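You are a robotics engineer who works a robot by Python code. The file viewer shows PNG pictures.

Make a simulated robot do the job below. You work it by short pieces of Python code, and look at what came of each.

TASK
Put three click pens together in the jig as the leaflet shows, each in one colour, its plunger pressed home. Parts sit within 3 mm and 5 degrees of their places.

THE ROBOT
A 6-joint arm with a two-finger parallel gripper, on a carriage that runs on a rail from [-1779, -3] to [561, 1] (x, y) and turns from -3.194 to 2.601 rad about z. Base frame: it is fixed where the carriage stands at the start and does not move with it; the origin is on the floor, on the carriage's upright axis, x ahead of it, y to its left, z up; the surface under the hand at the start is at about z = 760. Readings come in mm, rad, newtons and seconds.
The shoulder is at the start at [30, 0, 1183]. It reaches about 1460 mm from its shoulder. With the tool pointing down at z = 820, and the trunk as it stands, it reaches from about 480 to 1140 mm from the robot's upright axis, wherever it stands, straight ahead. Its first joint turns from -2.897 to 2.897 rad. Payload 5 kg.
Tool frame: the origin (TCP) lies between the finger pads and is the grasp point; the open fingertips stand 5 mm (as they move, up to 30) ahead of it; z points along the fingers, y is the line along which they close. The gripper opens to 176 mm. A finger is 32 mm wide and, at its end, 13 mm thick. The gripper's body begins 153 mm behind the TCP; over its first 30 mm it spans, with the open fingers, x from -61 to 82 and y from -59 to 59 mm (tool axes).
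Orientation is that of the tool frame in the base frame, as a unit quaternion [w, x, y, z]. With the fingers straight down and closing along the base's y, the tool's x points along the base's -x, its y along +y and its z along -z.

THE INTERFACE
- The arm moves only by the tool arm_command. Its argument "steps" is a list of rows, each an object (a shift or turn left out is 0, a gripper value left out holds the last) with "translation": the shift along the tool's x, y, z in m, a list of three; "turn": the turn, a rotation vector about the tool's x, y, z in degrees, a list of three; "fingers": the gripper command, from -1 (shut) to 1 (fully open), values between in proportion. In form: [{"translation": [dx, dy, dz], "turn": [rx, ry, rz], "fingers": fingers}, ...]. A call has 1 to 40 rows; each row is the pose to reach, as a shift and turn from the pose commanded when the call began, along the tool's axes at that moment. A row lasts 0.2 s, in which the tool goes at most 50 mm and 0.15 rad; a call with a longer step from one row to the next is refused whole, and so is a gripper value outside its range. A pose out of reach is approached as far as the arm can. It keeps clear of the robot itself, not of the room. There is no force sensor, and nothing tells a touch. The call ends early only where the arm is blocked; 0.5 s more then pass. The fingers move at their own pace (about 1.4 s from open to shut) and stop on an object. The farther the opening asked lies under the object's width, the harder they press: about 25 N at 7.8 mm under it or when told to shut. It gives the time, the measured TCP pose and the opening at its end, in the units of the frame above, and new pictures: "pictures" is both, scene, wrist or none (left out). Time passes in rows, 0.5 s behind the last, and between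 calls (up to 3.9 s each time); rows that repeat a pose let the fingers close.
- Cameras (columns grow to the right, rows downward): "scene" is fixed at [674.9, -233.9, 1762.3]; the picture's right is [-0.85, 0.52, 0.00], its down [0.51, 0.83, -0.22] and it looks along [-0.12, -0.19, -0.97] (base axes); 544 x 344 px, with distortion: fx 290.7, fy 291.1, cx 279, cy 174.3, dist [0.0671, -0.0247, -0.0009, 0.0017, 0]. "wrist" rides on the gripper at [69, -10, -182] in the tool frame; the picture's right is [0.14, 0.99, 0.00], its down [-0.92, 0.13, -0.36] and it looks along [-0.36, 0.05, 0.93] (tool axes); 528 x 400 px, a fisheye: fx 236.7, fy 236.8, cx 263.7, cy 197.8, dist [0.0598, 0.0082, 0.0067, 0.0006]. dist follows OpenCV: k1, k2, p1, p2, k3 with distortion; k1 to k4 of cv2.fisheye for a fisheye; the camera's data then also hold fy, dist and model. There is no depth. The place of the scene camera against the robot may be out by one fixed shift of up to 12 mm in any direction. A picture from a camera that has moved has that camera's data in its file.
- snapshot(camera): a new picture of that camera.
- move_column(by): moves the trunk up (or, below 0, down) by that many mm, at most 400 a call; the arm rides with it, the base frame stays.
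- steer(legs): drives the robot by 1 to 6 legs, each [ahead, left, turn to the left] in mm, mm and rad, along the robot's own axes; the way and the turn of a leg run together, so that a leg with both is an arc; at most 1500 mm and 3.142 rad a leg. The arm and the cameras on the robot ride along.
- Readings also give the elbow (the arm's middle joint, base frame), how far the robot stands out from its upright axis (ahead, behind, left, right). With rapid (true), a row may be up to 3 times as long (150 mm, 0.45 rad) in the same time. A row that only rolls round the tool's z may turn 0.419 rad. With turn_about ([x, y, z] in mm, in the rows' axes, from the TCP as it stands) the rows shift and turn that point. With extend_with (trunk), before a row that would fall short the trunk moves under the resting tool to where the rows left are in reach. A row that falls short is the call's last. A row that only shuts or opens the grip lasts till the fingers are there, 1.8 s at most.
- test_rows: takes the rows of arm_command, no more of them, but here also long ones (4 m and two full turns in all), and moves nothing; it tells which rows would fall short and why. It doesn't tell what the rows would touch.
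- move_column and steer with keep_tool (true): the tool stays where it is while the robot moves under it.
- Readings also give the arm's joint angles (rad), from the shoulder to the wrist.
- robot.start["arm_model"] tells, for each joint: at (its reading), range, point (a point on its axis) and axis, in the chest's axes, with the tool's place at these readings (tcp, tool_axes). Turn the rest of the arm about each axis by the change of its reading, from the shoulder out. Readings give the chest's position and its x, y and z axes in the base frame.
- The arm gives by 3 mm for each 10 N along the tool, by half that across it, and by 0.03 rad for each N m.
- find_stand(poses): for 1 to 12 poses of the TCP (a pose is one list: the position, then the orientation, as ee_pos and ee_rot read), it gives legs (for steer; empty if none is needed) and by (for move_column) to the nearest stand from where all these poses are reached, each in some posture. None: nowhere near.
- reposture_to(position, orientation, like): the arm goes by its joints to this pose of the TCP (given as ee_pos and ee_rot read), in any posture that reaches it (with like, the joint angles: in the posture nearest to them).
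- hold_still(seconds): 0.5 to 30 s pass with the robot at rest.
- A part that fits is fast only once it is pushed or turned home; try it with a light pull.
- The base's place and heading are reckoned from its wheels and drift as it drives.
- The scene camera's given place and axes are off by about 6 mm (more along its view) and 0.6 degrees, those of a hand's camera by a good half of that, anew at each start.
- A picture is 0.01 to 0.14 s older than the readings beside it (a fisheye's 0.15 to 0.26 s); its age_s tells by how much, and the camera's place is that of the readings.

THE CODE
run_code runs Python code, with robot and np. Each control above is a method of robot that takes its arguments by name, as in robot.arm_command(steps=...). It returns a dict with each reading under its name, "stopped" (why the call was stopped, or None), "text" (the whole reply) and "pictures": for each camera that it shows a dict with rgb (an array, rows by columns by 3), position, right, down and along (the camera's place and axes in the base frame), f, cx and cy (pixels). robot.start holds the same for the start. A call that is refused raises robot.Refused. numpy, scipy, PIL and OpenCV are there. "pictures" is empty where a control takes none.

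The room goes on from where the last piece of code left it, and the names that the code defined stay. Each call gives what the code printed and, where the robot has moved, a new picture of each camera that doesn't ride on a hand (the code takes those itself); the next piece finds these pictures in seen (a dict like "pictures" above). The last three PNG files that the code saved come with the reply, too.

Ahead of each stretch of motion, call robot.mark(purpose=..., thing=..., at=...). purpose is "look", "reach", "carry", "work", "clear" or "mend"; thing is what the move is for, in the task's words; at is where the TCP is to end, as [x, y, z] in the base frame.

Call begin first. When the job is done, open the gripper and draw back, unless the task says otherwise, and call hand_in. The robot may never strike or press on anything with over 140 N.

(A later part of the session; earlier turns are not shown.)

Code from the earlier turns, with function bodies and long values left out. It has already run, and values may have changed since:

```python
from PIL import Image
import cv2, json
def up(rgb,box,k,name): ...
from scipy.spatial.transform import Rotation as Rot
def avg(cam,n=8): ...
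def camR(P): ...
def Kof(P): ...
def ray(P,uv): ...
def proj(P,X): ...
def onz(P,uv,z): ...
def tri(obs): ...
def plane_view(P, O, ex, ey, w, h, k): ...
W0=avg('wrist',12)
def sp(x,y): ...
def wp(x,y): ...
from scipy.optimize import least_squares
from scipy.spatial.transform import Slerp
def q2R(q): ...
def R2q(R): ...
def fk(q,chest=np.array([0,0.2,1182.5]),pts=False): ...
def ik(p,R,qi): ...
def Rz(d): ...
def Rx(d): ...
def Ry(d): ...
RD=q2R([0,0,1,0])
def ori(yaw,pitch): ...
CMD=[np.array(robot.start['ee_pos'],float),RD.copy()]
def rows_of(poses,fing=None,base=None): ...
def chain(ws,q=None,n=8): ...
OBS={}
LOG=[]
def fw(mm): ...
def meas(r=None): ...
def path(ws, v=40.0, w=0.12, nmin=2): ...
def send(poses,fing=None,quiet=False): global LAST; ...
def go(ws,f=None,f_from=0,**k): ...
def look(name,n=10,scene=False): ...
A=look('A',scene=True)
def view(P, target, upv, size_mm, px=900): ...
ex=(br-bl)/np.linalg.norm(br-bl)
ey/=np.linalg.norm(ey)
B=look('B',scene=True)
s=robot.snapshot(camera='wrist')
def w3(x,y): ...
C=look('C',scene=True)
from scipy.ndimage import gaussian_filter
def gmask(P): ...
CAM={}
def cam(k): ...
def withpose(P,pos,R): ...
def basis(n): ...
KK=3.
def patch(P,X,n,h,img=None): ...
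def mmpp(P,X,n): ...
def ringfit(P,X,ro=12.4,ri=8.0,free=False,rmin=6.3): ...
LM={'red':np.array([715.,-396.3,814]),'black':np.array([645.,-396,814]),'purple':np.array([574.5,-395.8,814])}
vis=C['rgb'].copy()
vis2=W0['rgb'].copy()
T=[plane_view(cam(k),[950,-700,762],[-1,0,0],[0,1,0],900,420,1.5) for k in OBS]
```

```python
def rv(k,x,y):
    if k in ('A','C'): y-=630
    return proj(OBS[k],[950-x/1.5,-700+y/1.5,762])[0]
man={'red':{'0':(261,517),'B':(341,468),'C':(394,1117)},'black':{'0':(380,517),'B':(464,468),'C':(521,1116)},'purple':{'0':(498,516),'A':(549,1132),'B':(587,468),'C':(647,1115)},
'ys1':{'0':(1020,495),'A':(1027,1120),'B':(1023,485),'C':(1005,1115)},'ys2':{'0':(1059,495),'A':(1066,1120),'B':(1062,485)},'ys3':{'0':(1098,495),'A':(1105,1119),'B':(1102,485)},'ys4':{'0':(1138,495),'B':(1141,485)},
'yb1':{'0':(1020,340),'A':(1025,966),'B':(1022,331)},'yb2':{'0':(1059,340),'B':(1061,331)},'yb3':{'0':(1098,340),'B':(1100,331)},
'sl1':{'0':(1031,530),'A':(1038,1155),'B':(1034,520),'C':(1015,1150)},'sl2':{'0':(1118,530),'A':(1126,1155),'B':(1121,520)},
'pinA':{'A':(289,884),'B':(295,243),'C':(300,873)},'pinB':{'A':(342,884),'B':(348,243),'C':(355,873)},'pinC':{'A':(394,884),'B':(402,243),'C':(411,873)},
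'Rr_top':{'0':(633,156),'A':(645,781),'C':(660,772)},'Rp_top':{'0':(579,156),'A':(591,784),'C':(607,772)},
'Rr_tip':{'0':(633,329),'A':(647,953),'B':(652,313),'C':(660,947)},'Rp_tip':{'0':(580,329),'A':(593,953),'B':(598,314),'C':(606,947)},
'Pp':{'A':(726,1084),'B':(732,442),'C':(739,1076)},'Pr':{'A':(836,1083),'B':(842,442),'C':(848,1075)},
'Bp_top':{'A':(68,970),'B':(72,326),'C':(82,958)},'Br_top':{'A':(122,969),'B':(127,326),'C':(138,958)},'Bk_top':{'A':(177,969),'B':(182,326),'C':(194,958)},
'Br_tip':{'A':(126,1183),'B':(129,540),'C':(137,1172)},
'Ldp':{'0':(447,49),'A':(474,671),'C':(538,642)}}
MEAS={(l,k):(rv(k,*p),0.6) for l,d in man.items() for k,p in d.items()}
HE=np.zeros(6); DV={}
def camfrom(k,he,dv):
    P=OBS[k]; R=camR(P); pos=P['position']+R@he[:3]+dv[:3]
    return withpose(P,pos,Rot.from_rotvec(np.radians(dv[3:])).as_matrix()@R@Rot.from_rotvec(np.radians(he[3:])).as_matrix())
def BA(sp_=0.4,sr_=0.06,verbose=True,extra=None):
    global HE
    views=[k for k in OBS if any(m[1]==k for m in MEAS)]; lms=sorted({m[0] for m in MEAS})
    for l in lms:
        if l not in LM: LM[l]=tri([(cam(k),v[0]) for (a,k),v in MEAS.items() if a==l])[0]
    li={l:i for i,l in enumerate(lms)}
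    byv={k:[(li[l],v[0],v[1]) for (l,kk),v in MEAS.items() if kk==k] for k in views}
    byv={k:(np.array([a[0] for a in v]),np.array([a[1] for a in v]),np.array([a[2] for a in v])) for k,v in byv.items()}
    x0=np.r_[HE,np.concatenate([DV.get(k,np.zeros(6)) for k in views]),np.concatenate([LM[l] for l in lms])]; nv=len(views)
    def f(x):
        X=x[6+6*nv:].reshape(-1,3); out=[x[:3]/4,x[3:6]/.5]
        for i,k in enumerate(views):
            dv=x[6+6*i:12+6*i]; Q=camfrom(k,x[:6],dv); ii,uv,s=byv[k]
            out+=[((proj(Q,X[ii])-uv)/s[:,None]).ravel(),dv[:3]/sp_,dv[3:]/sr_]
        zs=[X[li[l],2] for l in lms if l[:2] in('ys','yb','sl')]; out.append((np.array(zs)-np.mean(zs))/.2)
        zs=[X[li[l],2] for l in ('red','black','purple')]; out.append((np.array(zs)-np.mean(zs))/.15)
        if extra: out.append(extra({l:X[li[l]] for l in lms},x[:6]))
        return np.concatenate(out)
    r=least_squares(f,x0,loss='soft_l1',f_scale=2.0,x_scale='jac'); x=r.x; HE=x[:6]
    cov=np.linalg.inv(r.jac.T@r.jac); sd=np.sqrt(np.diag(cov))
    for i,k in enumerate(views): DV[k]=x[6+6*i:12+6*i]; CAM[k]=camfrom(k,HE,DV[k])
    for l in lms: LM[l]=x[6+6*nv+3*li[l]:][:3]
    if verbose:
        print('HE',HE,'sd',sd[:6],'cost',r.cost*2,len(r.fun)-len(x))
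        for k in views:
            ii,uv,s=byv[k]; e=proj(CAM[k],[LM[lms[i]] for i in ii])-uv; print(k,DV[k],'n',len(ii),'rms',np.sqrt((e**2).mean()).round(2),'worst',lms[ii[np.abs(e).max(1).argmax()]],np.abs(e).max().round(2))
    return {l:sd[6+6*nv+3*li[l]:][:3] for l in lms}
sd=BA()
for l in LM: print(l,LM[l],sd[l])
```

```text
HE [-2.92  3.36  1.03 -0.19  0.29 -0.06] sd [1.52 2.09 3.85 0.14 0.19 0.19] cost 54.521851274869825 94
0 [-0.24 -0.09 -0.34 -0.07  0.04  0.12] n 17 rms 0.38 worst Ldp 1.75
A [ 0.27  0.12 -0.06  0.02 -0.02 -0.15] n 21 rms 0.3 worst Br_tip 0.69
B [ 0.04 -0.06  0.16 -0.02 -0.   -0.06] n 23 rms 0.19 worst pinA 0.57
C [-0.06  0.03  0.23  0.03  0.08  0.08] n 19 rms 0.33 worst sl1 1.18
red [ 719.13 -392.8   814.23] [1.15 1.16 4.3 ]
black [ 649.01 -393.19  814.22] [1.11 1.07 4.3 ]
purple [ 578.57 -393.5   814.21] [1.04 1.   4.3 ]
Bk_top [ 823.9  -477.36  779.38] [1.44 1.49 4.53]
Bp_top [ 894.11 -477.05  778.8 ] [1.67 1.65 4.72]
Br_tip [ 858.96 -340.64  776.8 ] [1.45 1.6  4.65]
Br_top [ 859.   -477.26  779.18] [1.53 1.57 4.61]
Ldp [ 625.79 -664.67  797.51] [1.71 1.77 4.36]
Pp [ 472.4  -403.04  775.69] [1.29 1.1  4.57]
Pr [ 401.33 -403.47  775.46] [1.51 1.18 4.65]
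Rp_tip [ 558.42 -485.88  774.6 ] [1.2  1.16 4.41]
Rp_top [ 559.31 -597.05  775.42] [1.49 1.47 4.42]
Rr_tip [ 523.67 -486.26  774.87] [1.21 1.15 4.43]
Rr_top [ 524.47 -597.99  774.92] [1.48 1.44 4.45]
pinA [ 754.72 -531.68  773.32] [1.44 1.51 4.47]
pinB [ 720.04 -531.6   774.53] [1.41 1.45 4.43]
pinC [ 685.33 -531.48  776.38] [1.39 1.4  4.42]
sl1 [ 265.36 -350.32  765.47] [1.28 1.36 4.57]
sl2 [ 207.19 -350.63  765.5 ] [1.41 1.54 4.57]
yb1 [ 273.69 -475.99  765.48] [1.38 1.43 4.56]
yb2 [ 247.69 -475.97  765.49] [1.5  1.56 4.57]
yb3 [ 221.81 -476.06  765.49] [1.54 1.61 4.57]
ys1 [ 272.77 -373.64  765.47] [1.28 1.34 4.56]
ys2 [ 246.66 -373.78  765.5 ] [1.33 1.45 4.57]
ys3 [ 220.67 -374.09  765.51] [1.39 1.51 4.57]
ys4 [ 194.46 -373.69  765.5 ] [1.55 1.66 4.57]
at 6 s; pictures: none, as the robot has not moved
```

```python
def nominal():
    ps=[P['R'].T@(P['position']-P['tcp']) for P in OBS.values()]; Rs=[P['R'].T@camR(P) for P in OBS.values()]
    return np.mean(ps,0),Rot.from_matrix(Rs).mean().as_matrix()
HN=nominal(); print(HN[0])
def toolcam(he=None,P=None):
    he=HE if he is None else he
    return withpose(P or W0,HN[0]+HN[1]@he[:3],HN[1]@Rot.from_rotvec(np.radians(he[3:])).as_matrix())
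def cp(x,y,box,k): return np.array([(x+.5)/k-.5+box[0],(y+.5)/k-.5+box[1]])
TC=toolcam()
print('cam in tool',TC['position'])
def ony(P,uv,y,ax=1):
    d=ray(P,uv)[0]; return P['position']+d*(y-P['position'][ax])/d[ax]
FC=[(22.1,1,1,'t',cp(628,475,(200,110),8)),(22.1,1,-1,'t',cp(587,715,(200,110),8)),(22.1,-1,1,'t',cp(425,447,(200,110),8)),
(22.1,1,1,'p',cp(748,822,(200,110),8)),(22.1,1,-1,'p',cp(662,1185,(200,110),8)),(22.1,-1,1,'p',cp(335,760,(200,110),8)),(22.1,-1,-1,'p',cp(303,1140,(200,110),8)),
(28.2,1,1,'t',cp(655,238,(200,140),8)),(28.2,1,-1,'t',cp(614,480,(200,140),8)),(28.2,-1,1,'t',cp(404,203,(200,140),8)),
(28.2,1,1,'p',cp(785,582,(200,140),8)),(28.2,1,-1,'p',cp(703,950,(200,140),8)),(28.2,-1,1,'p',cp(293,512,(200,140),8)),(28.2,-1,-1,'p',cp(256,892,(200,140),8))]
for w,sy,sx,t,uv in FC: print(w,sy,sx,t,ony(TC,uv,sy*w/2),ony(TC,uv,sx*16,0))
up(W0['rgb'],(70,145,180,265),10,'a.png'); up(W0['rgb'],(345,175,455,300),10,'b.png')
```

```text
[  68.08   -9.61 -182.34]
cam in tool [  64.2   -12.01 -182.59]
22.1 1 1 t [ 9.21 11.05 40.77] [16.    8.2  13.19]
22.1 1 -1 t [-22.76  11.05  41.42] [-16.     9.26  24.01]
22.1 -1 1 t [  93.23  -11.05 -300.45] [ 16.   -13.6   13.11]
22.1 1 1 p [ 15.01  11.05 -71.18] [ 16.    10.59 -73.42]
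22.1 1 -1 p [-15.82  11.05 -68.81] [-16.    11.1  -68.55]
22.1 -1 1 p [  75.75  -11.05 -209.08] [ 16.   -16.   -72.06]
22.1 -1 -1 p [  86.91  -11.05 -215.  ] [-16.   -15.39 -68.14]
28.2 1 1 t [ 9.88 14.1  38.49] [16.   11.16 13.58]
28.2 1 -1 t [-21.4   14.1   37.43] [-16.    12.45  23.55]
28.2 -1 1 t [ 38.08 -14.1  -76.27] [ 16.   -15.87  13.63]
28.2 1 1 p [ 14.13  14.1  -68.41] [ 16.    13.12 -72.68]
28.2 1 -1 p [-15.77  14.1  -68.97] [-16.    14.17 -68.65]
28.2 -1 1 p [  49.22  -14.1  -148.13] [ 16.   -18.74 -71.67]
28.2 -1 -1 p [  39.74  -14.1  -147.62] [-16.   -18.87 -67.91]
at 6 s; pictures: a.png, b.png
```

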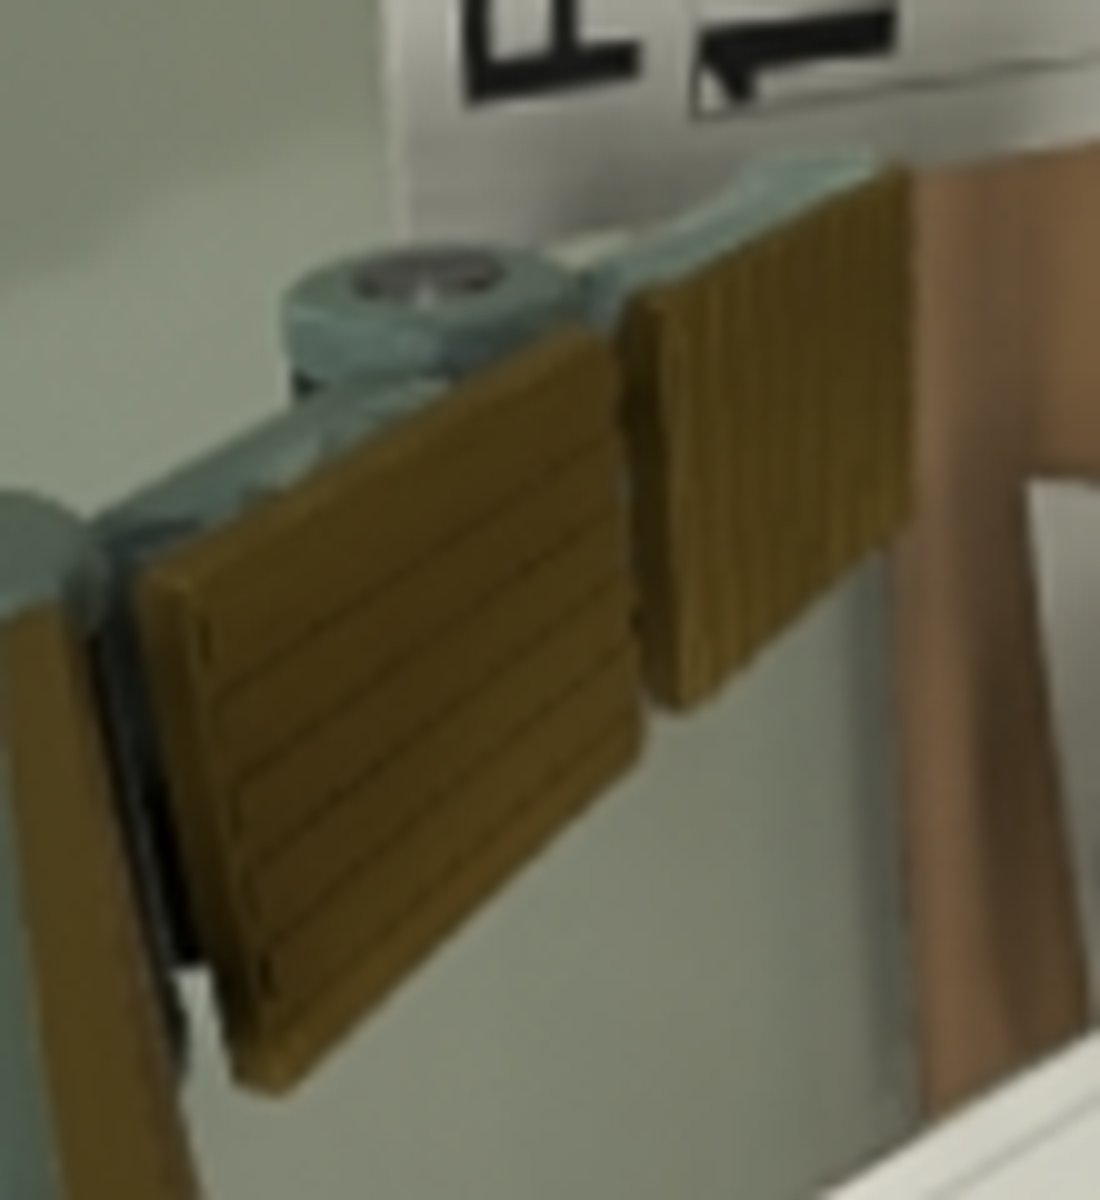

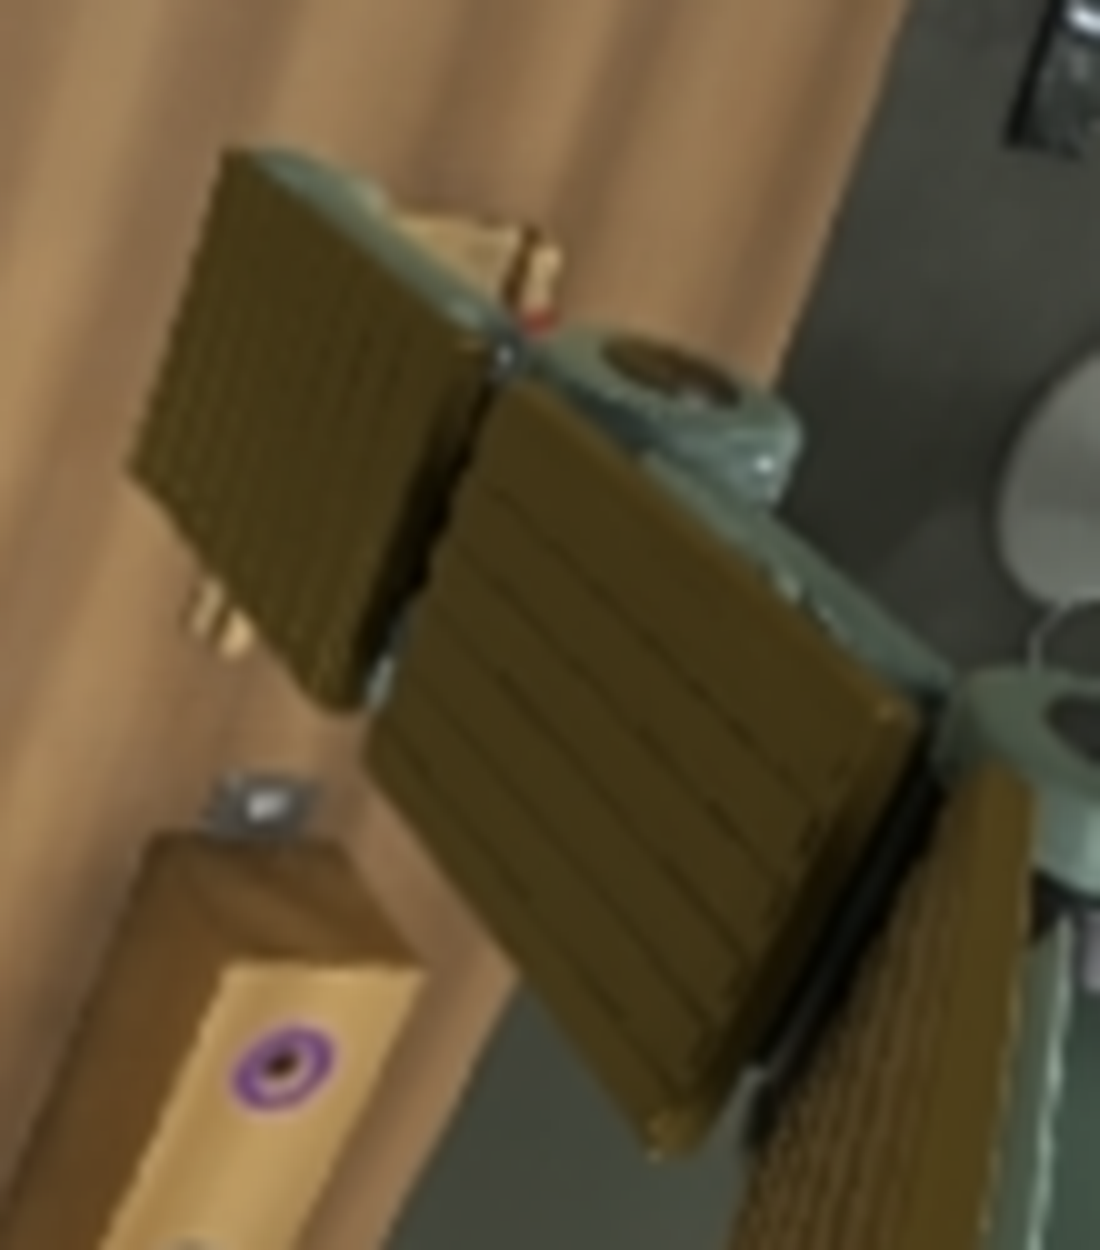

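```python
FO=[(175.9,-1,1,cp(910,168,(70,145),10)),(175.9,-1,-1,cp(912,527,(70,145),10)),(175.9,1,1,cp(226,152,(345,175),10)),(175.9,1,-1,cp(124,470,(345,175),10))]
def ff(x,useopen=True):
    he=x[:6]; T=toolcam(he); hw,zt,zp,yo,hw2,zo=x[6:]; out=[]
    for w,sy,sx,uv in FO: out.append((proj(T,[sx*hw,sy*w/2,zo])[0]-uv)/.4)
    for w,sy,sx,t,uv in FC:
        X=[sx*hw,sy*w/2,zt] if t=='t' else [sx*hw2,sy*(w/2+yo),zp]
        out.append((proj(T,X)[0]-uv)/.5)
    out+=[(he[3:]-HE[3:])/.2,he[:3]/5,[(zo-5)/.5]]
    return np.concatenate(out)
r=least_squares(ff,np.r_[HE,15,25,-70,2,15,5]); print(r.x,r.cost*2); print(np.sqrt(np.diag(np.linalg.inv(r.jac.T@r.jac)))); print(toolcam(r.x[:6])['position']); print(r.fun.round(1))
```

```text
[ -0.12  -0.63   5.21  -0.22   0.11  -0.01  15.42  31.91 -60.28   2.85  15.47   4.95] 32.786364481165634
[0.29 0.71 0.62 0.19 0.09 0.09 0.14 1.01 0.75 0.13 0.15 0.5 ]
[  66.78   -9.55 -177.26]
[-0.2  1.4 -0.  -2.1 -0.6  0.4  0.6  0.4 -0.7 -0.9 -0.8  1.4  1.9 -0.5 -1.  -1.7  0.8 -0.4  0.9  0.8 -1.5  0.2 -0.8 -0.7 -1.2  1.   0.5 -0.4  0.6 -0.4  0.4
 -0.6  0.2  1.3  0.1  0.8 -0.1 -0.9  0.3 -0.  -0.1  1.  -0.1]
at 6 s; pictures: none, as the robot has not moved
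```

```python
HF=r.x[:6].copy(); HFI=np.linalg.cholesky(np.linalg.inv(np.linalg.inv(r.jac.T@r.jac)[:6,:6]+np.diag([.2,.2,.3,.02,.02,.02])**2)).T
def ex1(L,he): return HFI@(he-HF)
sd=BA(extra=ex1)
def match(l,k,ref,n=(0,0,1),h=9,srch=4,X=None,minm=.6):
    X=LM[l] if X is None else X; P=cam(k); Q=cam(ref)
    a,ma=patch(Q,X,n,h+srch+2); b,mb=patch(P,X,n,h+srch+2)
    sa=mmpp(Q,X,n).mean()*.65; sb=mmpp(P,X,n).mean()*.65; s=max(sa,sb)*1.05
    a=gaussian_filter(a,(KK*np.sqrt(s*s-sa*sa),)*2+(0,)); b=gaussian_filter(b,(KK*np.sqrt(s*s-sb*sb),)*2+(0,))
    c=a.shape[0]//2; H=int(h*KK); Sx=int(srch*KK); sl=slice(c-H,c+H+1); sl2=slice(c-H-Sx,c+H+Sx+1)
    if ma[sl,sl].mean()<.97 or mb[sl,sl].mean()<.97: return None
    R_=cv2.matchTemplate(b[sl2,sl2].copy(),a[sl,sl].copy(),cv2.TM_CCOEFF_NORMED); j,i=np.unravel_index(R_.argmax(),R_.shape)
    if min(i,j)==0 or max(i,j)==2*Sx: return None
    N=R_[j-1:j+2,i-1:i+2].astype(float); g=np.array([N[1,2]-N[1,0],N[2,1]-N[0,1]])/2
    Hs=np.array([[N[1,2]+N[1,0]-2*N[1,1],(N[2,2]+N[0,0]-N[0,2]-N[2,0])/4],[0,N[2,1]+N[0,1]-2*N[1,1]]]); Hs[1,0]=Hs[0,1]
    d=(np.array([i,j])-Sx-np.clip(np.linalg.solve(Hs,g),-1,1))/KK; ex,ey=basis(n)
    return proj(P,X+ex*d[0]+ey*d[1])[0],R_.max(),d
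def rings(k,srch=0,pr=True):
    for c in ('red','black','purple'):
        o=ringfit(cam(k),LM[c],ro=12.1,ri=7.8)
        if o is not None and o[2]<12 and np.abs(o[1][:2]).max()<4: MEAS[(c,k)]=(o[0],.15)
        if pr and o is not None: print(k,c,o[1],round(o[2],1))
for k in OBS: rings(k)
REF={}
for l in list(LM):
    if l[:2] in('ys','yb','sl'): REF[l]=('0',(0,0,1),11 if l[:2]!='sl' else 12,.25)
for l in ('pinA','pinB','pinC'):
    LM.pop(l); [MEAS.pop(m) for m in list(MEAS) if m[0]==l]
nL=np.cross(ex,ey); nL*=np.sign(nL[2]); print(nL)
REF['Ldp']=('A',nL,14,.25)
for l in ('Bp_top','Br_top','Bk_top','Br_tip'): REF[l]=('C',(0,0,1),8,.4)
for l in ('Rp_top','Rr_top'): REF[l]=('A',(0,0,1),6,.4)
for l in ('Rp_tip','Rr_tip'): LM[l]=LM[l]+[0,-6,0]; REF[l]=('B',(0,0,1),7,.4)
for l in ('Pp','Pr'): REF[l]=('A',(0,0,1),0,.6)
# extra: plate ends, bracket screws, leaflet marks
for l,X,ref,n,h,s in [('plL',[764,-533,766],'B',(0,0,1),17,.4),('plR',[670,-533,766],'B',(0,0,1),17,.4),('ycorner',[288,-337,761],'B',(0,0,1),10,.4)]:
    LM[l]=np.array(X,float); REF[l]=(ref,n,h,s)
PL=LM['Ldp'].copy()
def onplane(P,uv,p0,n):
    d=ray(P,uv)[0]; return P['position']+d*((p0-P['position'])@n)/(d@n)
for l,uv in [('Ldk',w3(548,587)),('Ldr',w3(535,652)),('Lap',w3(577,196)),('Lak',w3(560,285)),('Lar',w3(545,371))]:
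    LM[l]=onplane(cam('A'),uv,PL,nL); REF[l]=('A',nL,14,.25)
def rematch(views,pr=True,names=None):
    for l,(ref,n,h,s) in REF.items():
        if h==0 or (names and l not in names): continue
        got=0
        for k in views:
            if k==ref: continue
            o=match(l,k,ref,n,h)
            if o is not None and o[1]>.85: MEAS[(l,k)]=(o[0],s); got+=1
            else: MEAS.pop((l,k),None)
            if pr and o is not None: print(l,k,round(float(o[1]),2),o[2],end=' | ')
        if got or (l,ref) in MEAS: MEAS[(l,ref)]=(proj(cam(ref),LM[l])[0],s)
    for l in list(REF):
        if sum(m[0]==l for m in MEAS)==1: [MEAS.pop(m) for m in list(MEAS) if m[0]==l]
rematch(list(OBS)); print()
sd=BA(extra=ex1)
for l in sd: print(l,LM[l],sd[l])
```

```text
HE [-0.02 -0.45  5.26 -0.22  0.04  0.06] sd [0.33 0.5  0.68 0.1  0.08 0.08] cost 63.881370276574785 100
0 [-0.28 -0.11 -0.42 -0.09  0.05  0.11] n 17 rms 0.38 worst Ldp 1.73
A [ 0.32 -0.22 -0.16 -0.04 -0.03 -0.18] n 21 rms 0.29 worst Br_tip 0.68
B [ 0.19  0.06  0.17  0.   -0.01 -0.08] n 23 rms 0.21 worst pinA 0.65
C [-0.22  0.29  0.41  0.06  0.14  0.05] n 19 rms 0.32 worst sl1 1.08
0 red [1.41 0.36 1.55] 8.7
0 black [1.12 0.6  2.01] 9.6
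0 purple [1.19 0.03 1.8 ] 7.1
A purple [-0.69  0.59  1.44] 6.3
B red [0.09 0.14 0.94] 5.0
B black [0.19 0.02 0.91] 5.2
B purple [ 0.44 -0.22  1.24] 6.5
C red [-0.11  0.41  0.84] 5.5
C black [0.31 0.44 0.94] 7.6
C purple [1.   0.19 1.24] 9.0
[-0.09  0.86  0.5 ]
sl1 A 0.97 [-0.07 -0.89] | sl1 B 0.95 [-1.5  -1.03] | sl2 A 0.98 [ 1.21 -1.16] | sl2 B 0.96 [ 2.19 -0.96] | yb1 A 0.96 [-0.39 -0.57] | yb1 B 0.86 [ 0.03 -1.06] | yb2 B 0.88 [ 0.5  -1.13] | ys1 A 0.99 [-1.13 -1.05] | ys1 B 0.96 [-0.57 -1.33] | ys2 A 0.97 [-0.83 -0.86] | ys2 B 0.95 [-0.87 -1.08] | ys3 A 0.97 [-0.81 -1.45] | ys3 B 0.96 [-0.55 -1.6 ] | ys4 B 0.95 [-0.12 -1.62] | Ldp 0 0.89 [-0.87 -2.57] | Bp_top A 0.82 [-0.33  0.52] | Bp_top B 0.88 [-0.85  0.44] | Br_top A 0.6 [-1.45 -1.19] | Br_top B 0.68 [-0.82  0.76] | Bk_top B 0.87 [-1.31  0.23] | Rp_top 0 0.8 [-0.12 -2.05] | Rp_top C 0.8 [ 0.38 -1.5 ] | Rr_top 0 0.59 [-1.9   1.76] | Rr_top C 0.78 [-1.52 -0.07] | Rp_tip 0 0.68 [-3.21  0.43] | Rp_tip A 0.56 [-3.53  3.07] | Rp_tip C 0.8 [-1.58  1.58] | Rr_tip A 0.54 [-1.9   1.17] | Rr_tip C 0.82 [-1.03 -1.73] | plR C 0.91 [ 1.21 -0.7 ] | ycorner 0 0.81 [-0.72 -0.51] | ycorner A 0.92 [-1.64 -0.9 ] | Lap 0 0.94 [-0.27 -1.87] | Lak 0 0.95 [-0.47 -1.61] | Lar 0 0.97 [-0.62 -1.44] | 
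HE [-0.08  0.26  5.38 -0.04  0.07  0.1 ] sd [0.32 0.53 0.69 0.11 0.07 0.09] cost 63.60095698474227 62
0 [-0.33 -0.09 -0.65 -0.11  0.05  0.21] n 15 rms 0.12 worst sl2 0.48
A [ 0.63 -0.45  0.08 -0.04 -0.02 -0.17] n 14 rms 0.12 worst purple 0.31
B [ 0.03  0.4   0.02  0.03  0.01 -0.09] n 17 rms 0.14 worst sl2 0.39
C [-0.23  0.13  0.48  0.04  0.12  0.02] n 8 rms 0.15 worst plR 0.3
Bk_top [ 821.16 -478.96  770.92] [0.66 0.64 1.77]
Bp_top [ 892.31 -478.94  770.56] [0.89 0.69 2.16]
Lak [ 509.13 -691.43  815.26] [0.79 0.62 1.41]
Lap [ 467.99 -696.12  816.26] [0.75 0.63 1.35]
Lar [ 549.65 -687.06  814.77] [0.87 0.62 1.5 ]
Ldp [ 623.71 -665.57  791.06] [1.14 0.64 1.82]
Pp [ 470.41 -403.01  770.04] [1.16 0.87 1.8 ]
Pr [ 399.38 -403.07  769.71] [1.38 0.93 1.89]
black [ 646.69 -393.46  807.95] [0.49 0.47 1.  ]
plR [ 669.17 -534.01  763.29] [0.8  0.74 1.65]
purple [ 576.47 -393.6   807.91] [0.54 0.48 0.99]
red [ 716.74 -393.37  807.98] [0.47 0.48 0.99]
sl1 [ 263.42 -350.4   760.11] [0.75 0.88 1.28]
sl2 [ 206.47 -350.3   759.95] [0.86 0.95 1.29]
yb1 [ 271.25 -475.67  760.08] [0.71 0.76 1.28]
yb2 [ 245.55 -475.65  760.07] [0.77 0.83 1.29]
ycorner [ 284.07 -335.64  758.46] [1.65 1.27 2.16]
ys1 [ 270.41 -373.87  760.1 ] [0.73 0.84 1.28]
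ys2 [ 244.43 -373.71  760.11] [0.75 0.87 1.29]
ys3 [ 218.54 -374.34  760.12] [0.79 0.9  1.29]
ys4 [ 192.68 -373.73  760.1 ] [0.84 0.97 1.29]
at 6 s; pictures: none, as the robot has not moved
```

```python
from PIL import ImageDraw
def grid(P,x0,x1,y0,y1,z,k=6,step=10,gain=1.3):
    im=Image.fromarray(np.clip(plane_view(P,[x1,y0,z],[-1,0,0],[0,1,0],x1-x0,y1-y0,k)*gain,0,255).astype(np.uint8)); d=ImageDraw.Draw(im)
    for x in range(int(np.ceil(x0/step))*step,int(x1)+1,step):
        d.text(((x1-x)*k-8,0),str(x),fill=(255,255,255))
        for y in range(int(np.ceil(y0/step))*step,int(y1)+1,step):
            u,v=(x1-x)*k,(y-y0)*k; d.line([u-2,v,u+2,v],fill=(0,255,255)); d.line([u,v-2,u,v+2],fill=(0,255,255))
    for y in range(int(np.ceil(y0/step))*step,int(y1)+1,step): d.text((0,(y-y0)*k-5),str(y),fill=(255,255,255))
    return np.array(im)
sd=BA(.5,.12,extra=ex1)
for l in ('red','black','purple','Bk_top','Bp_top','ys1','Pp'): print(l,LM[l],sd[l])
Image.fromarray(np.hstack([grid(cam(k),802,912,-490,-330,773,5) for k in 'ABC'])).save('a.png')
```

```text
HE [-0.06  0.02  5.25 -0.08  0.08  0.06] sd [0.32 0.54 0.68 0.12 0.08 0.09] cost 38.86574527783791 62
0 [-0.2  -0.01 -0.41 -0.15  0.07  0.2 ] n 15 rms 0.12 worst sl2 0.53
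A [ 0.5  -0.49  0.23 -0.07 -0.01 -0.28] n 14 rms 0.09 worst sl1 0.26
B [-0.16  0.36 -0.08  0.04  0.01 -0.14] n 17 rms 0.13 worst plR 0.37
C [-0.09  0.11  0.23  0.09  0.19  0.03] n 8 rms 0.12 worst plR 0.3
red [ 716.53 -393.45  808.17] [0.56 0.62 1.08]
black [ 646.49 -393.55  808.15] [0.58 0.61 1.08]
purple [ 576.31 -393.76  808.11] [0.64 0.62 1.08]
Bk_top [ 820.97 -478.92  770.91] [0.75 0.76 1.88]
Bp_top [ 892.05 -478.86  770.69] [1.   0.81 2.3 ]
ys1 [ 270.2  -373.83  759.87] [0.83 1.05 1.42]
Pp [ 470.39 -403.23  770.43] [1.21 0.98 1.86]
at 6 s; pictures: a.png
```

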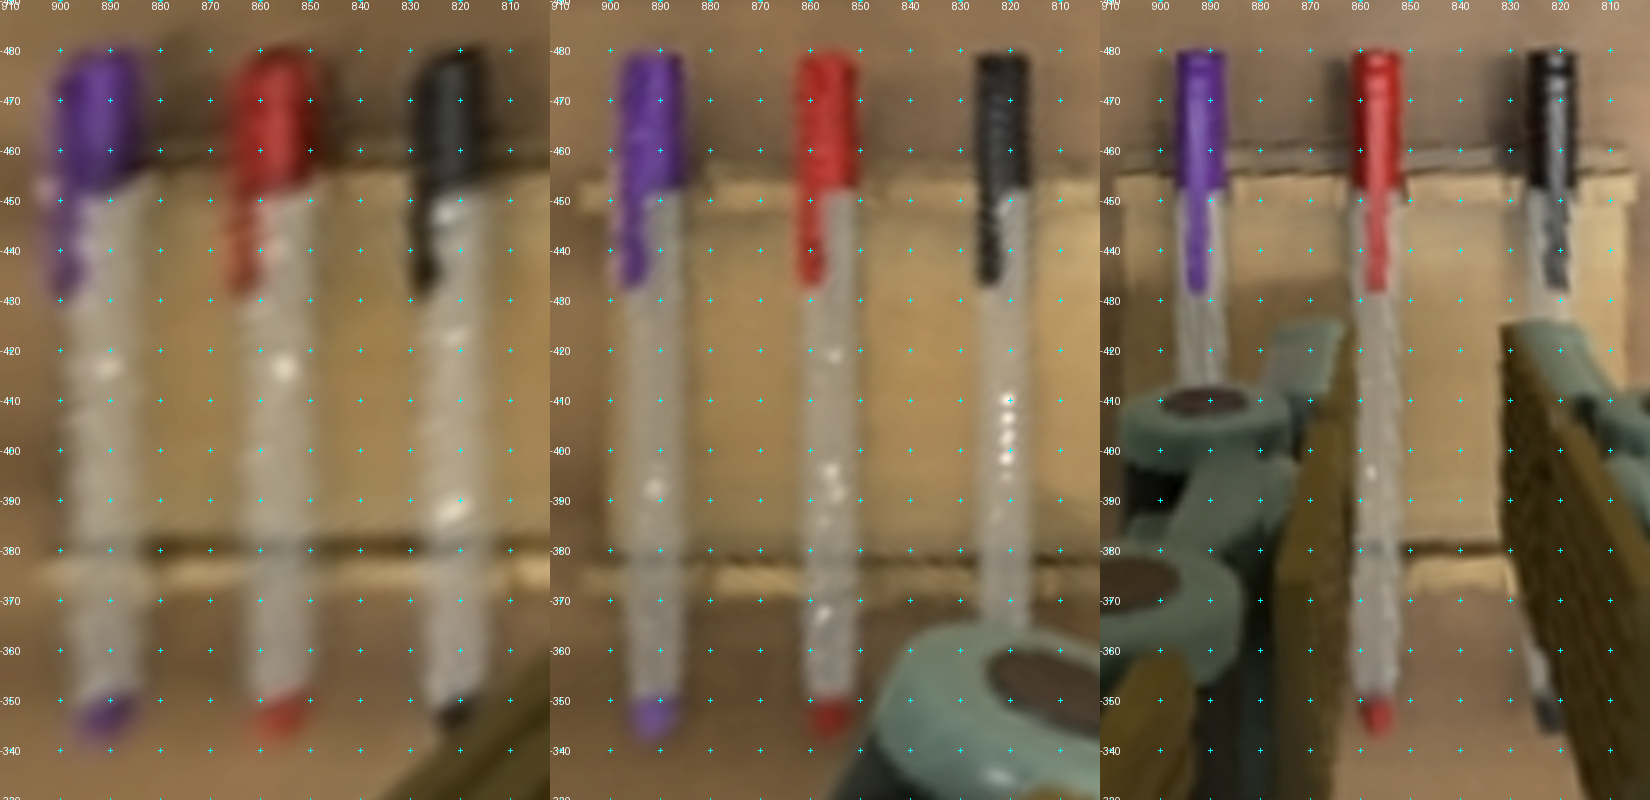

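```python
def truetool(k):
    P=cam(k); T=toolcam(); R=camR(P)@camR(T).T; return P['position']-R@T['position'],R
def reg(k):
    DV[k]=np.zeros(6); CAM[k]=camfrom(k,HE,DV[k])
def rep(k):
    p,R=truetool(k); P=OBS[k]; print(k,'true',p,'-cmd',p-P['cmd'][0],np.degrees(Rot.from_matrix(R@P['cmd'][1].T).as_rotvec()),'-read',p-P['tcp'],np.degrees(Rot.from_matrix(R@P['R'].T).as_rotvec()))
for k in OBS: rep(k)
r=go([([856.7,-428.5,830],ori(90,0)),([856.7,-429,798.5],ori(90,0))],v=22)
D=look('D'); reg('D'); rings('D'); rep('D'); up(D['rgb'],(0,0,528,400),3,'a.png'); up(D['rgb'],(200,110,340,290),8,'b.png')
```

```text
0 true [ 320.32 -685.96 1023.94] -cmd [ 0.52 -0.26 -0.36] [-0.19 -0.01  0.12] -read [ 0.52 -0.26 -0.36] [-0.19 -0.01  0.12]
A true [ 558.47 -560.76  967.66] -cmd [-1.53 -0.76 -2.34] [-0.3   0.37 -0.17] -read [ 0.07 -1.06 -0.04] [-0.15  0.04 -0.34]
B true [ 700.25 -385.1   935.03] -cmd [ 0.25 -0.1   0.03] [-0.13  0.26 -0.15] -read [-0.55 -0.6   0.53] [-0.01  0.07  0.  ]
C true [ 850.5  -425.06  865.22] -cmd [-1.5   0.94  0.22] [ 0.23  0.84 -0.13] -read [-0.7   1.14 -0.08] [0.15 0.27 0.03]
t 6.8 pos [ 860.3 -428.2  797.7] err [ 3.6  0.8 -0.8] rot err deg [ 0.    0.16 -0.24] w 22.1 q [0.476, 1.068, 0.0, 1.356, -0.003, 0.721, -2.04] chest [-0.0, 0.2, 1182.5]
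D red [0.72 0.56 0.76] 6.0
D black [0.59 0.73 0.88] 8.3
D purple [0.42 0.94 1.24] 9.5
D true [ 859.55 -427.92  798.17] -cmd [ 2.85  1.08 -0.33] [-0.02  0.18 -0.27] -read [-0.75  0.28  0.47] [-0.02  0.02 -0.03]
at 7 s; pictures: scene, a.png, b.png
```

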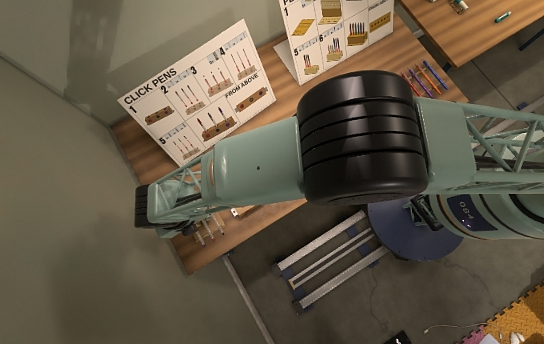

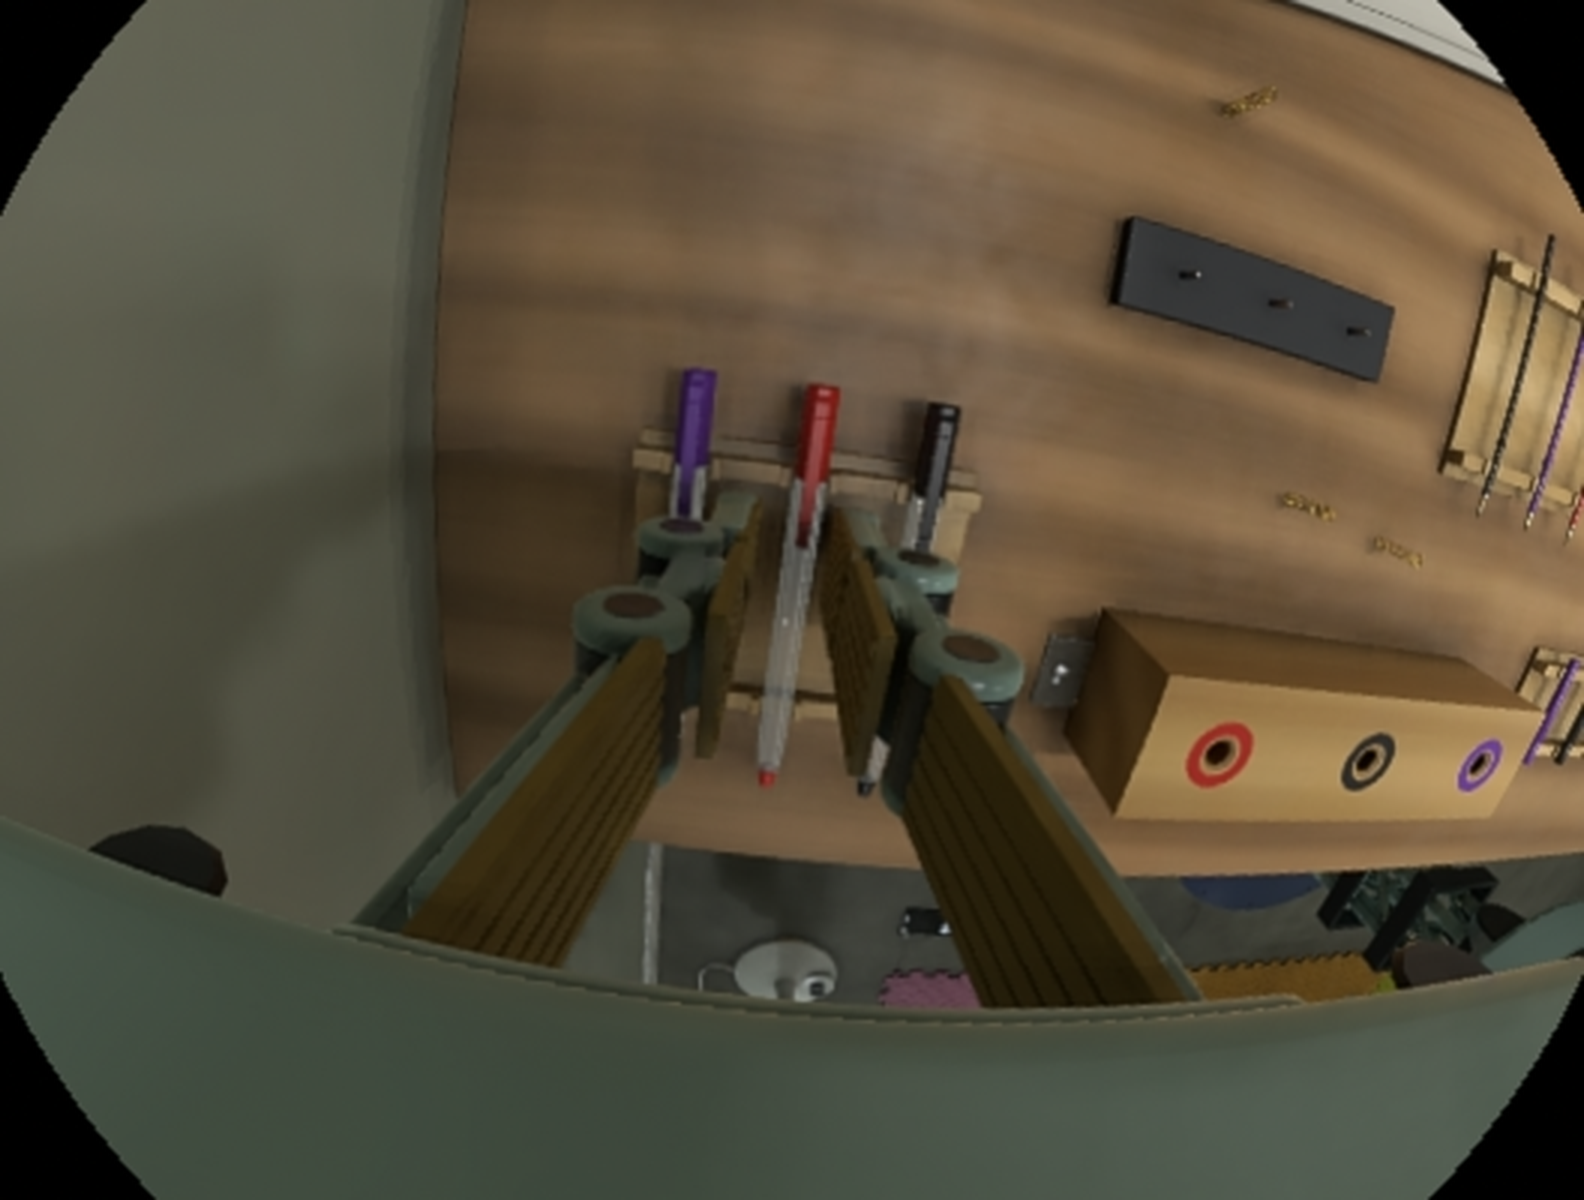

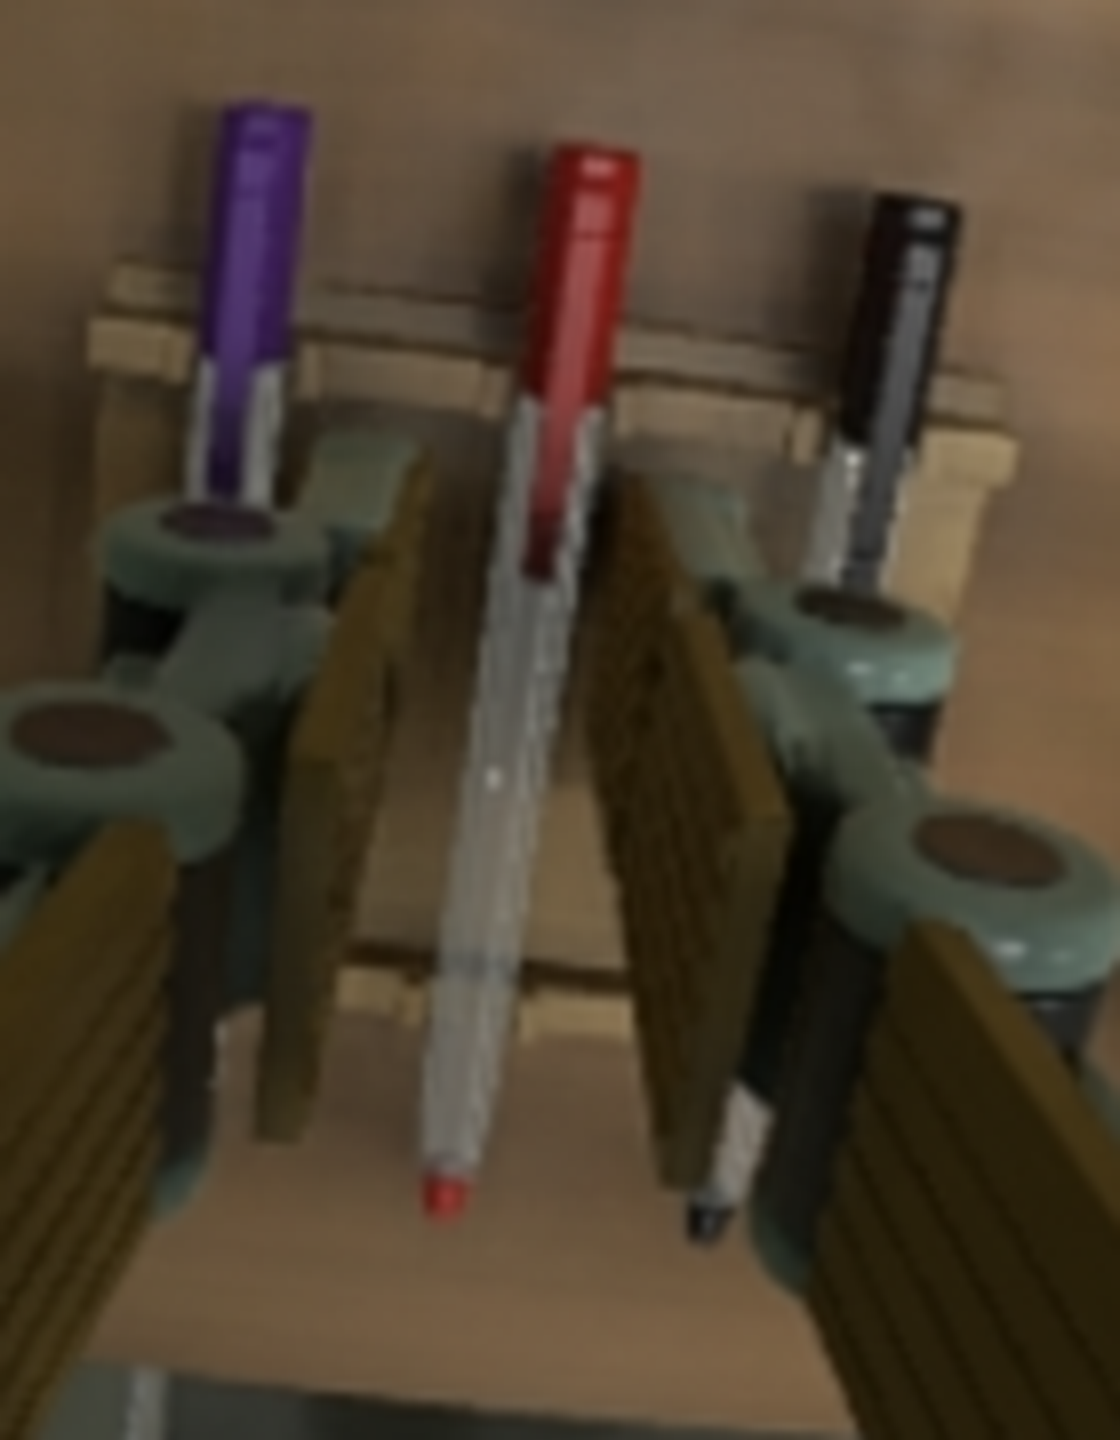

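```python
s=robot.snapshot(camera='wrist')['pictures']['wrist']; print(s['position'],D['position'],s['along'],D['along'], np.abs(s['rgb'].astype(float)-D['rgb']).mean())
for c,R_,p,Rm,q,w in LOG:
    qi,e=ik(c,R_,q); print(np.round((np.array(q)-qi)*1000,1), np.round(q,3), fk(q)[0]-p)
rematch(['D'],names=['plL','plR','Bp_top','Bk_top']); print()
sd=BA(.5,.12,extra=ex1); rep('D')
Image.fromarray(np.hstack([grid(cam(k),802,912,-490,-330,772.3,6) for k in 'CD'])).save('a.png')
```

```text
[ 869.4 -496.   980.5] [ 869.4 -496.   980.5] [-0.05  0.36 -0.93] [-0.05  0.36 -0.93] 2.823888888888889
[ -1.1   4.3   0.    1.8 -10.   -4.6   6.6] [ 0.81  0.7   0.    1.8  -0.01  0.64 -1.02] [ 0.32 -0.64 -1.57]
[-3.8  2.   0.  -3.7 -7.   5.3  8.9] [ 0.52  0.74  0.    1.8  -0.01  0.6  -1.59] [0.28 0.7  0.09]
[ -2.3   5.3   0.  -11.5  -3.   16.8   5.1] [ 0.48  0.99  0.    1.38 -0.    0.79 -2.04] [ 1.53  1.4  -1.05]
[-2.8  3.4  0.  -8.5 -3.   8.6  9.7] [ 0.48  1.07  0.    1.36 -0.    0.72 -2.04] [-1.42  0.29  0.52]
Bp_top D 0.98 [0.45 0.42] | Bk_top D 0.98 [0.03 0.47] | plR D 0.9 [ 0.08 -0.15] | 
HE [-0.04 -0.04  5.25 -0.09  0.07  0.04] sd [0.31 0.52 0.68 0.12 0.07 0.08] cost 40.27542218957952 74
0 [-0.22 -0.01 -0.41 -0.15  0.08  0.19] n 15 rms 0.12 worst sl2 0.53
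A [ 0.5  -0.45  0.22 -0.06 -0.01 -0.29] n 14 rms 0.09 worst sl1 0.26
B [-0.09  0.42 -0.04  0.06 -0.   -0.15] n 17 rms 0.13 worst sl1 0.38
C [0.05 0.2  0.26 0.09 0.18 0.  ] n 8 rms 0.11 worst Pr 0.26
D [-0.2  -0.17 -0.05 -0.   -0.02  0.08] n 6 rms 0.09 worst plR 0.26
D true [ 859.31 -428.12  798.12] -cmd [ 2.61  0.88 -0.38] [-0.02  0.16 -0.19] -read [-0.99  0.08  0.42] [-0.02 -0.    0.05]
at 7 s; pictures: a.png
```

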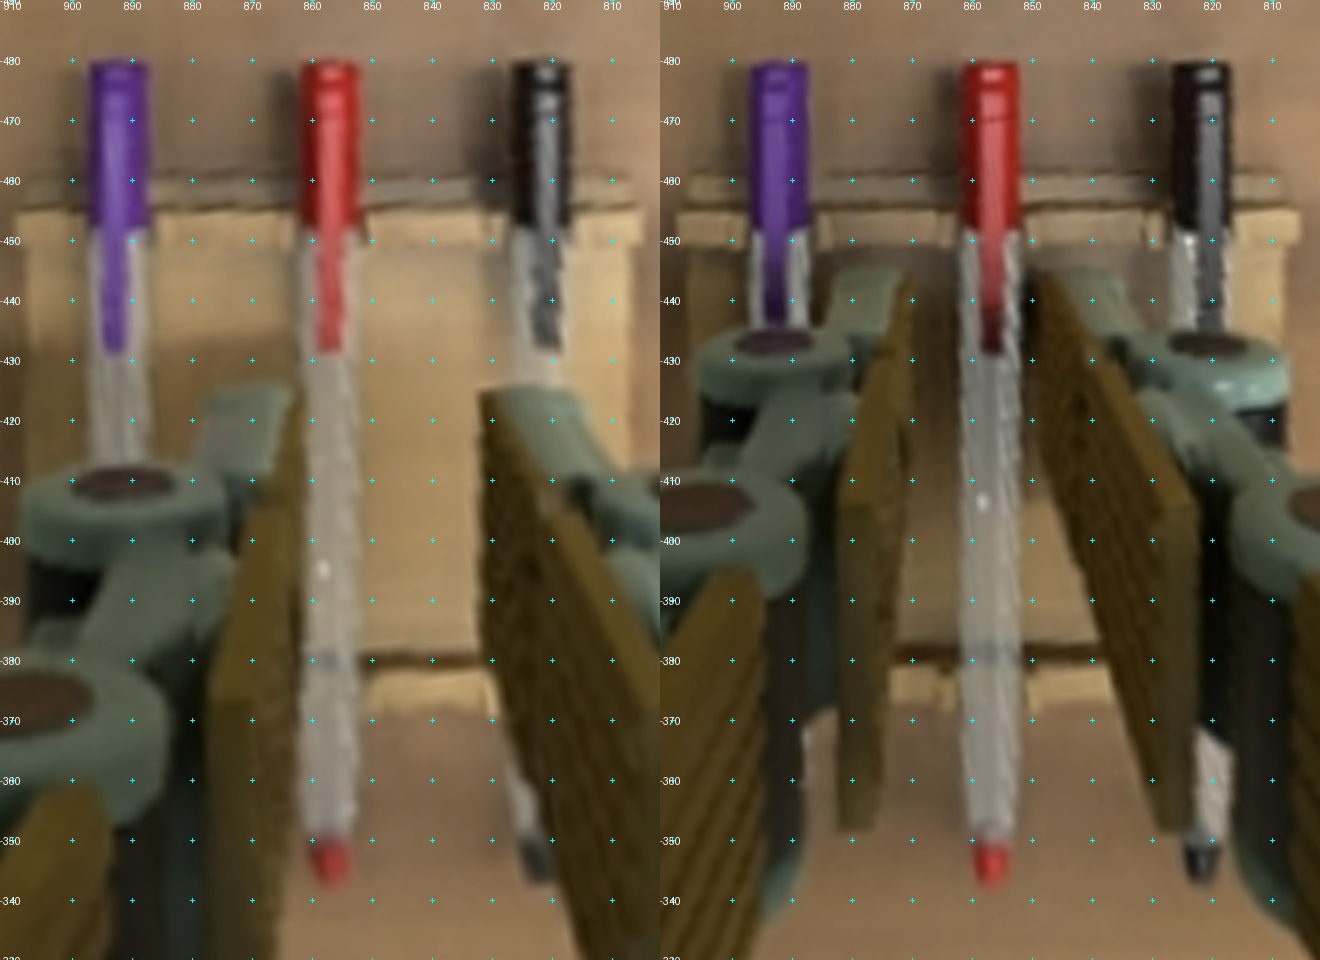

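```python
def nudge(d,dr=None,f=None,n=1):
    p=CMD[0]+np.array(d,float); R=CMD[1] if dr is None else Rot.from_rotvec(np.radians(dr)).as_matrix()@CMD[1]
    sl=Slerp([0,1],Rot.from_matrix([CMD[1],R]))
    return send([(CMD[0]+(p-CMD[0])*(i+1)/n,sl((i+1)/n).as_matrix()) for i in range(n)],None if f is None else [f]*n)
def loc(k,pr=True):
    # pose of one view from the known landmarks
    ms=[(LM[l],v[0],v[1]) for (l,kk),v in MEAS.items() if kk==k]
    P=OBS[k]; T=withpose(P,HN[0],HN[1]); Re=P['R']@HN[1]; pe=P['tcp']+P['R']@HN[0]
    d2=np.r_[pe-P['position'],np.degrees(Rot.from_matrix(Re@camR(P).T).as_rotvec())]
    def f(dv):
        out=[dv[:3]/.5,dv[3:]/.12,(dv-d2)[:3]/.8,(dv-d2)[3:]/.15]
        if ms: out.append(((proj(camfrom(k,HE,dv),[m[0] for m in ms])-np.array([m[1] for m in ms]))/np.array([m[2] for m in ms])[:,None]).ravel())
        return np.concatenate(out)
    r=least_squares(f,np.zeros(6),loss='soft_l1',f_scale=2); DV[k]=r.x; CAM[k]=camfrom(k,HE,r.x)
    if pr: print(k,'dv',r.x,'n',len(ms),'cost',round(2*r.cost,1)); rep(k)
def see(k,names=('plL','plR'),pr=False):
    P=look(k); reg(k); rings(k,pr=pr)
    for l in names:
        ref,n,h,s=REF[l]; o=match(l,k,ref,n,h)
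        if o is not None and o[1]>.85: MEAS[(l,k)]=(o[0],s)
    loc(k); return P
nudge([-2.6,0,0])
P=see('D2',names=('plL','plR','Bp_top','Bk_top'))
```

```text
t 7.3 pos [ 855.  -427.6  798.5] err [0.9 1.4 0. ] rot err deg [-0.16  0.   -0.24] w 22.1 q [0.476, 1.063, 0.0, 1.37, -0.003, 0.71, -2.042] chest [-0.0, 0.2, 1182.5]
D2 dv [ 0.3   0.46 -0.83 -0.02 -0.28 -0.09] n 5 cost 18.5
D2 true [ 857.19 -427.8   797.6 ] -cmd [ 3.09  1.2  -0.9 ] [-0.09 -0.17 -0.24] -read [ 2.19 -0.2  -0.9 ] [ 0.07 -0.17  0.  ]
at 7 s; pictures: scene
```

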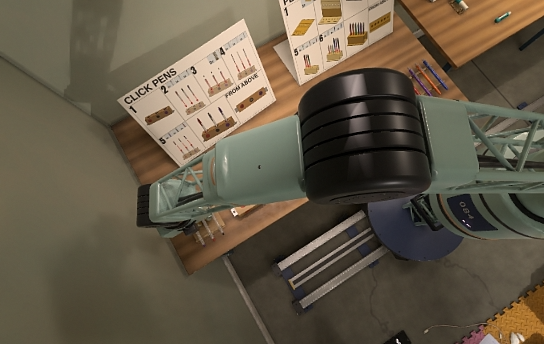

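```python
nudge([0,0,0],f=-1)
P=see('E',names=('plL','plR','Bp_top','Bk_top'))
Image.fromarray(np.hstack([grid(cam(k),802,912,-490,-330,772.3,6) for k in ('D2','E')])).save('a.png')
```

```text
t 8.1 pos [ 855.  -427.5  798.3] err [ 0.9  1.5 -0.2] rot err deg [-0.16  0.   -0.24] w 8.8 q [0.476, 1.065, 0.0, 1.368, -0.003, 0.71, -2.042] chest [-0.0, 0.2, 1182.5]
E dv [-0.35  0.7  -0.92  0.01 -0.19 -0.09] n 5 cost 16.2
E true [ 856.34 -427.37  797.36] -cmd [ 2.24  1.63 -1.14] [-0.06 -0.07 -0.24] -read [ 1.34  0.13 -0.94] [ 0.1  -0.07  0.  ]
at 8 s; pictures: scene, a.png
```

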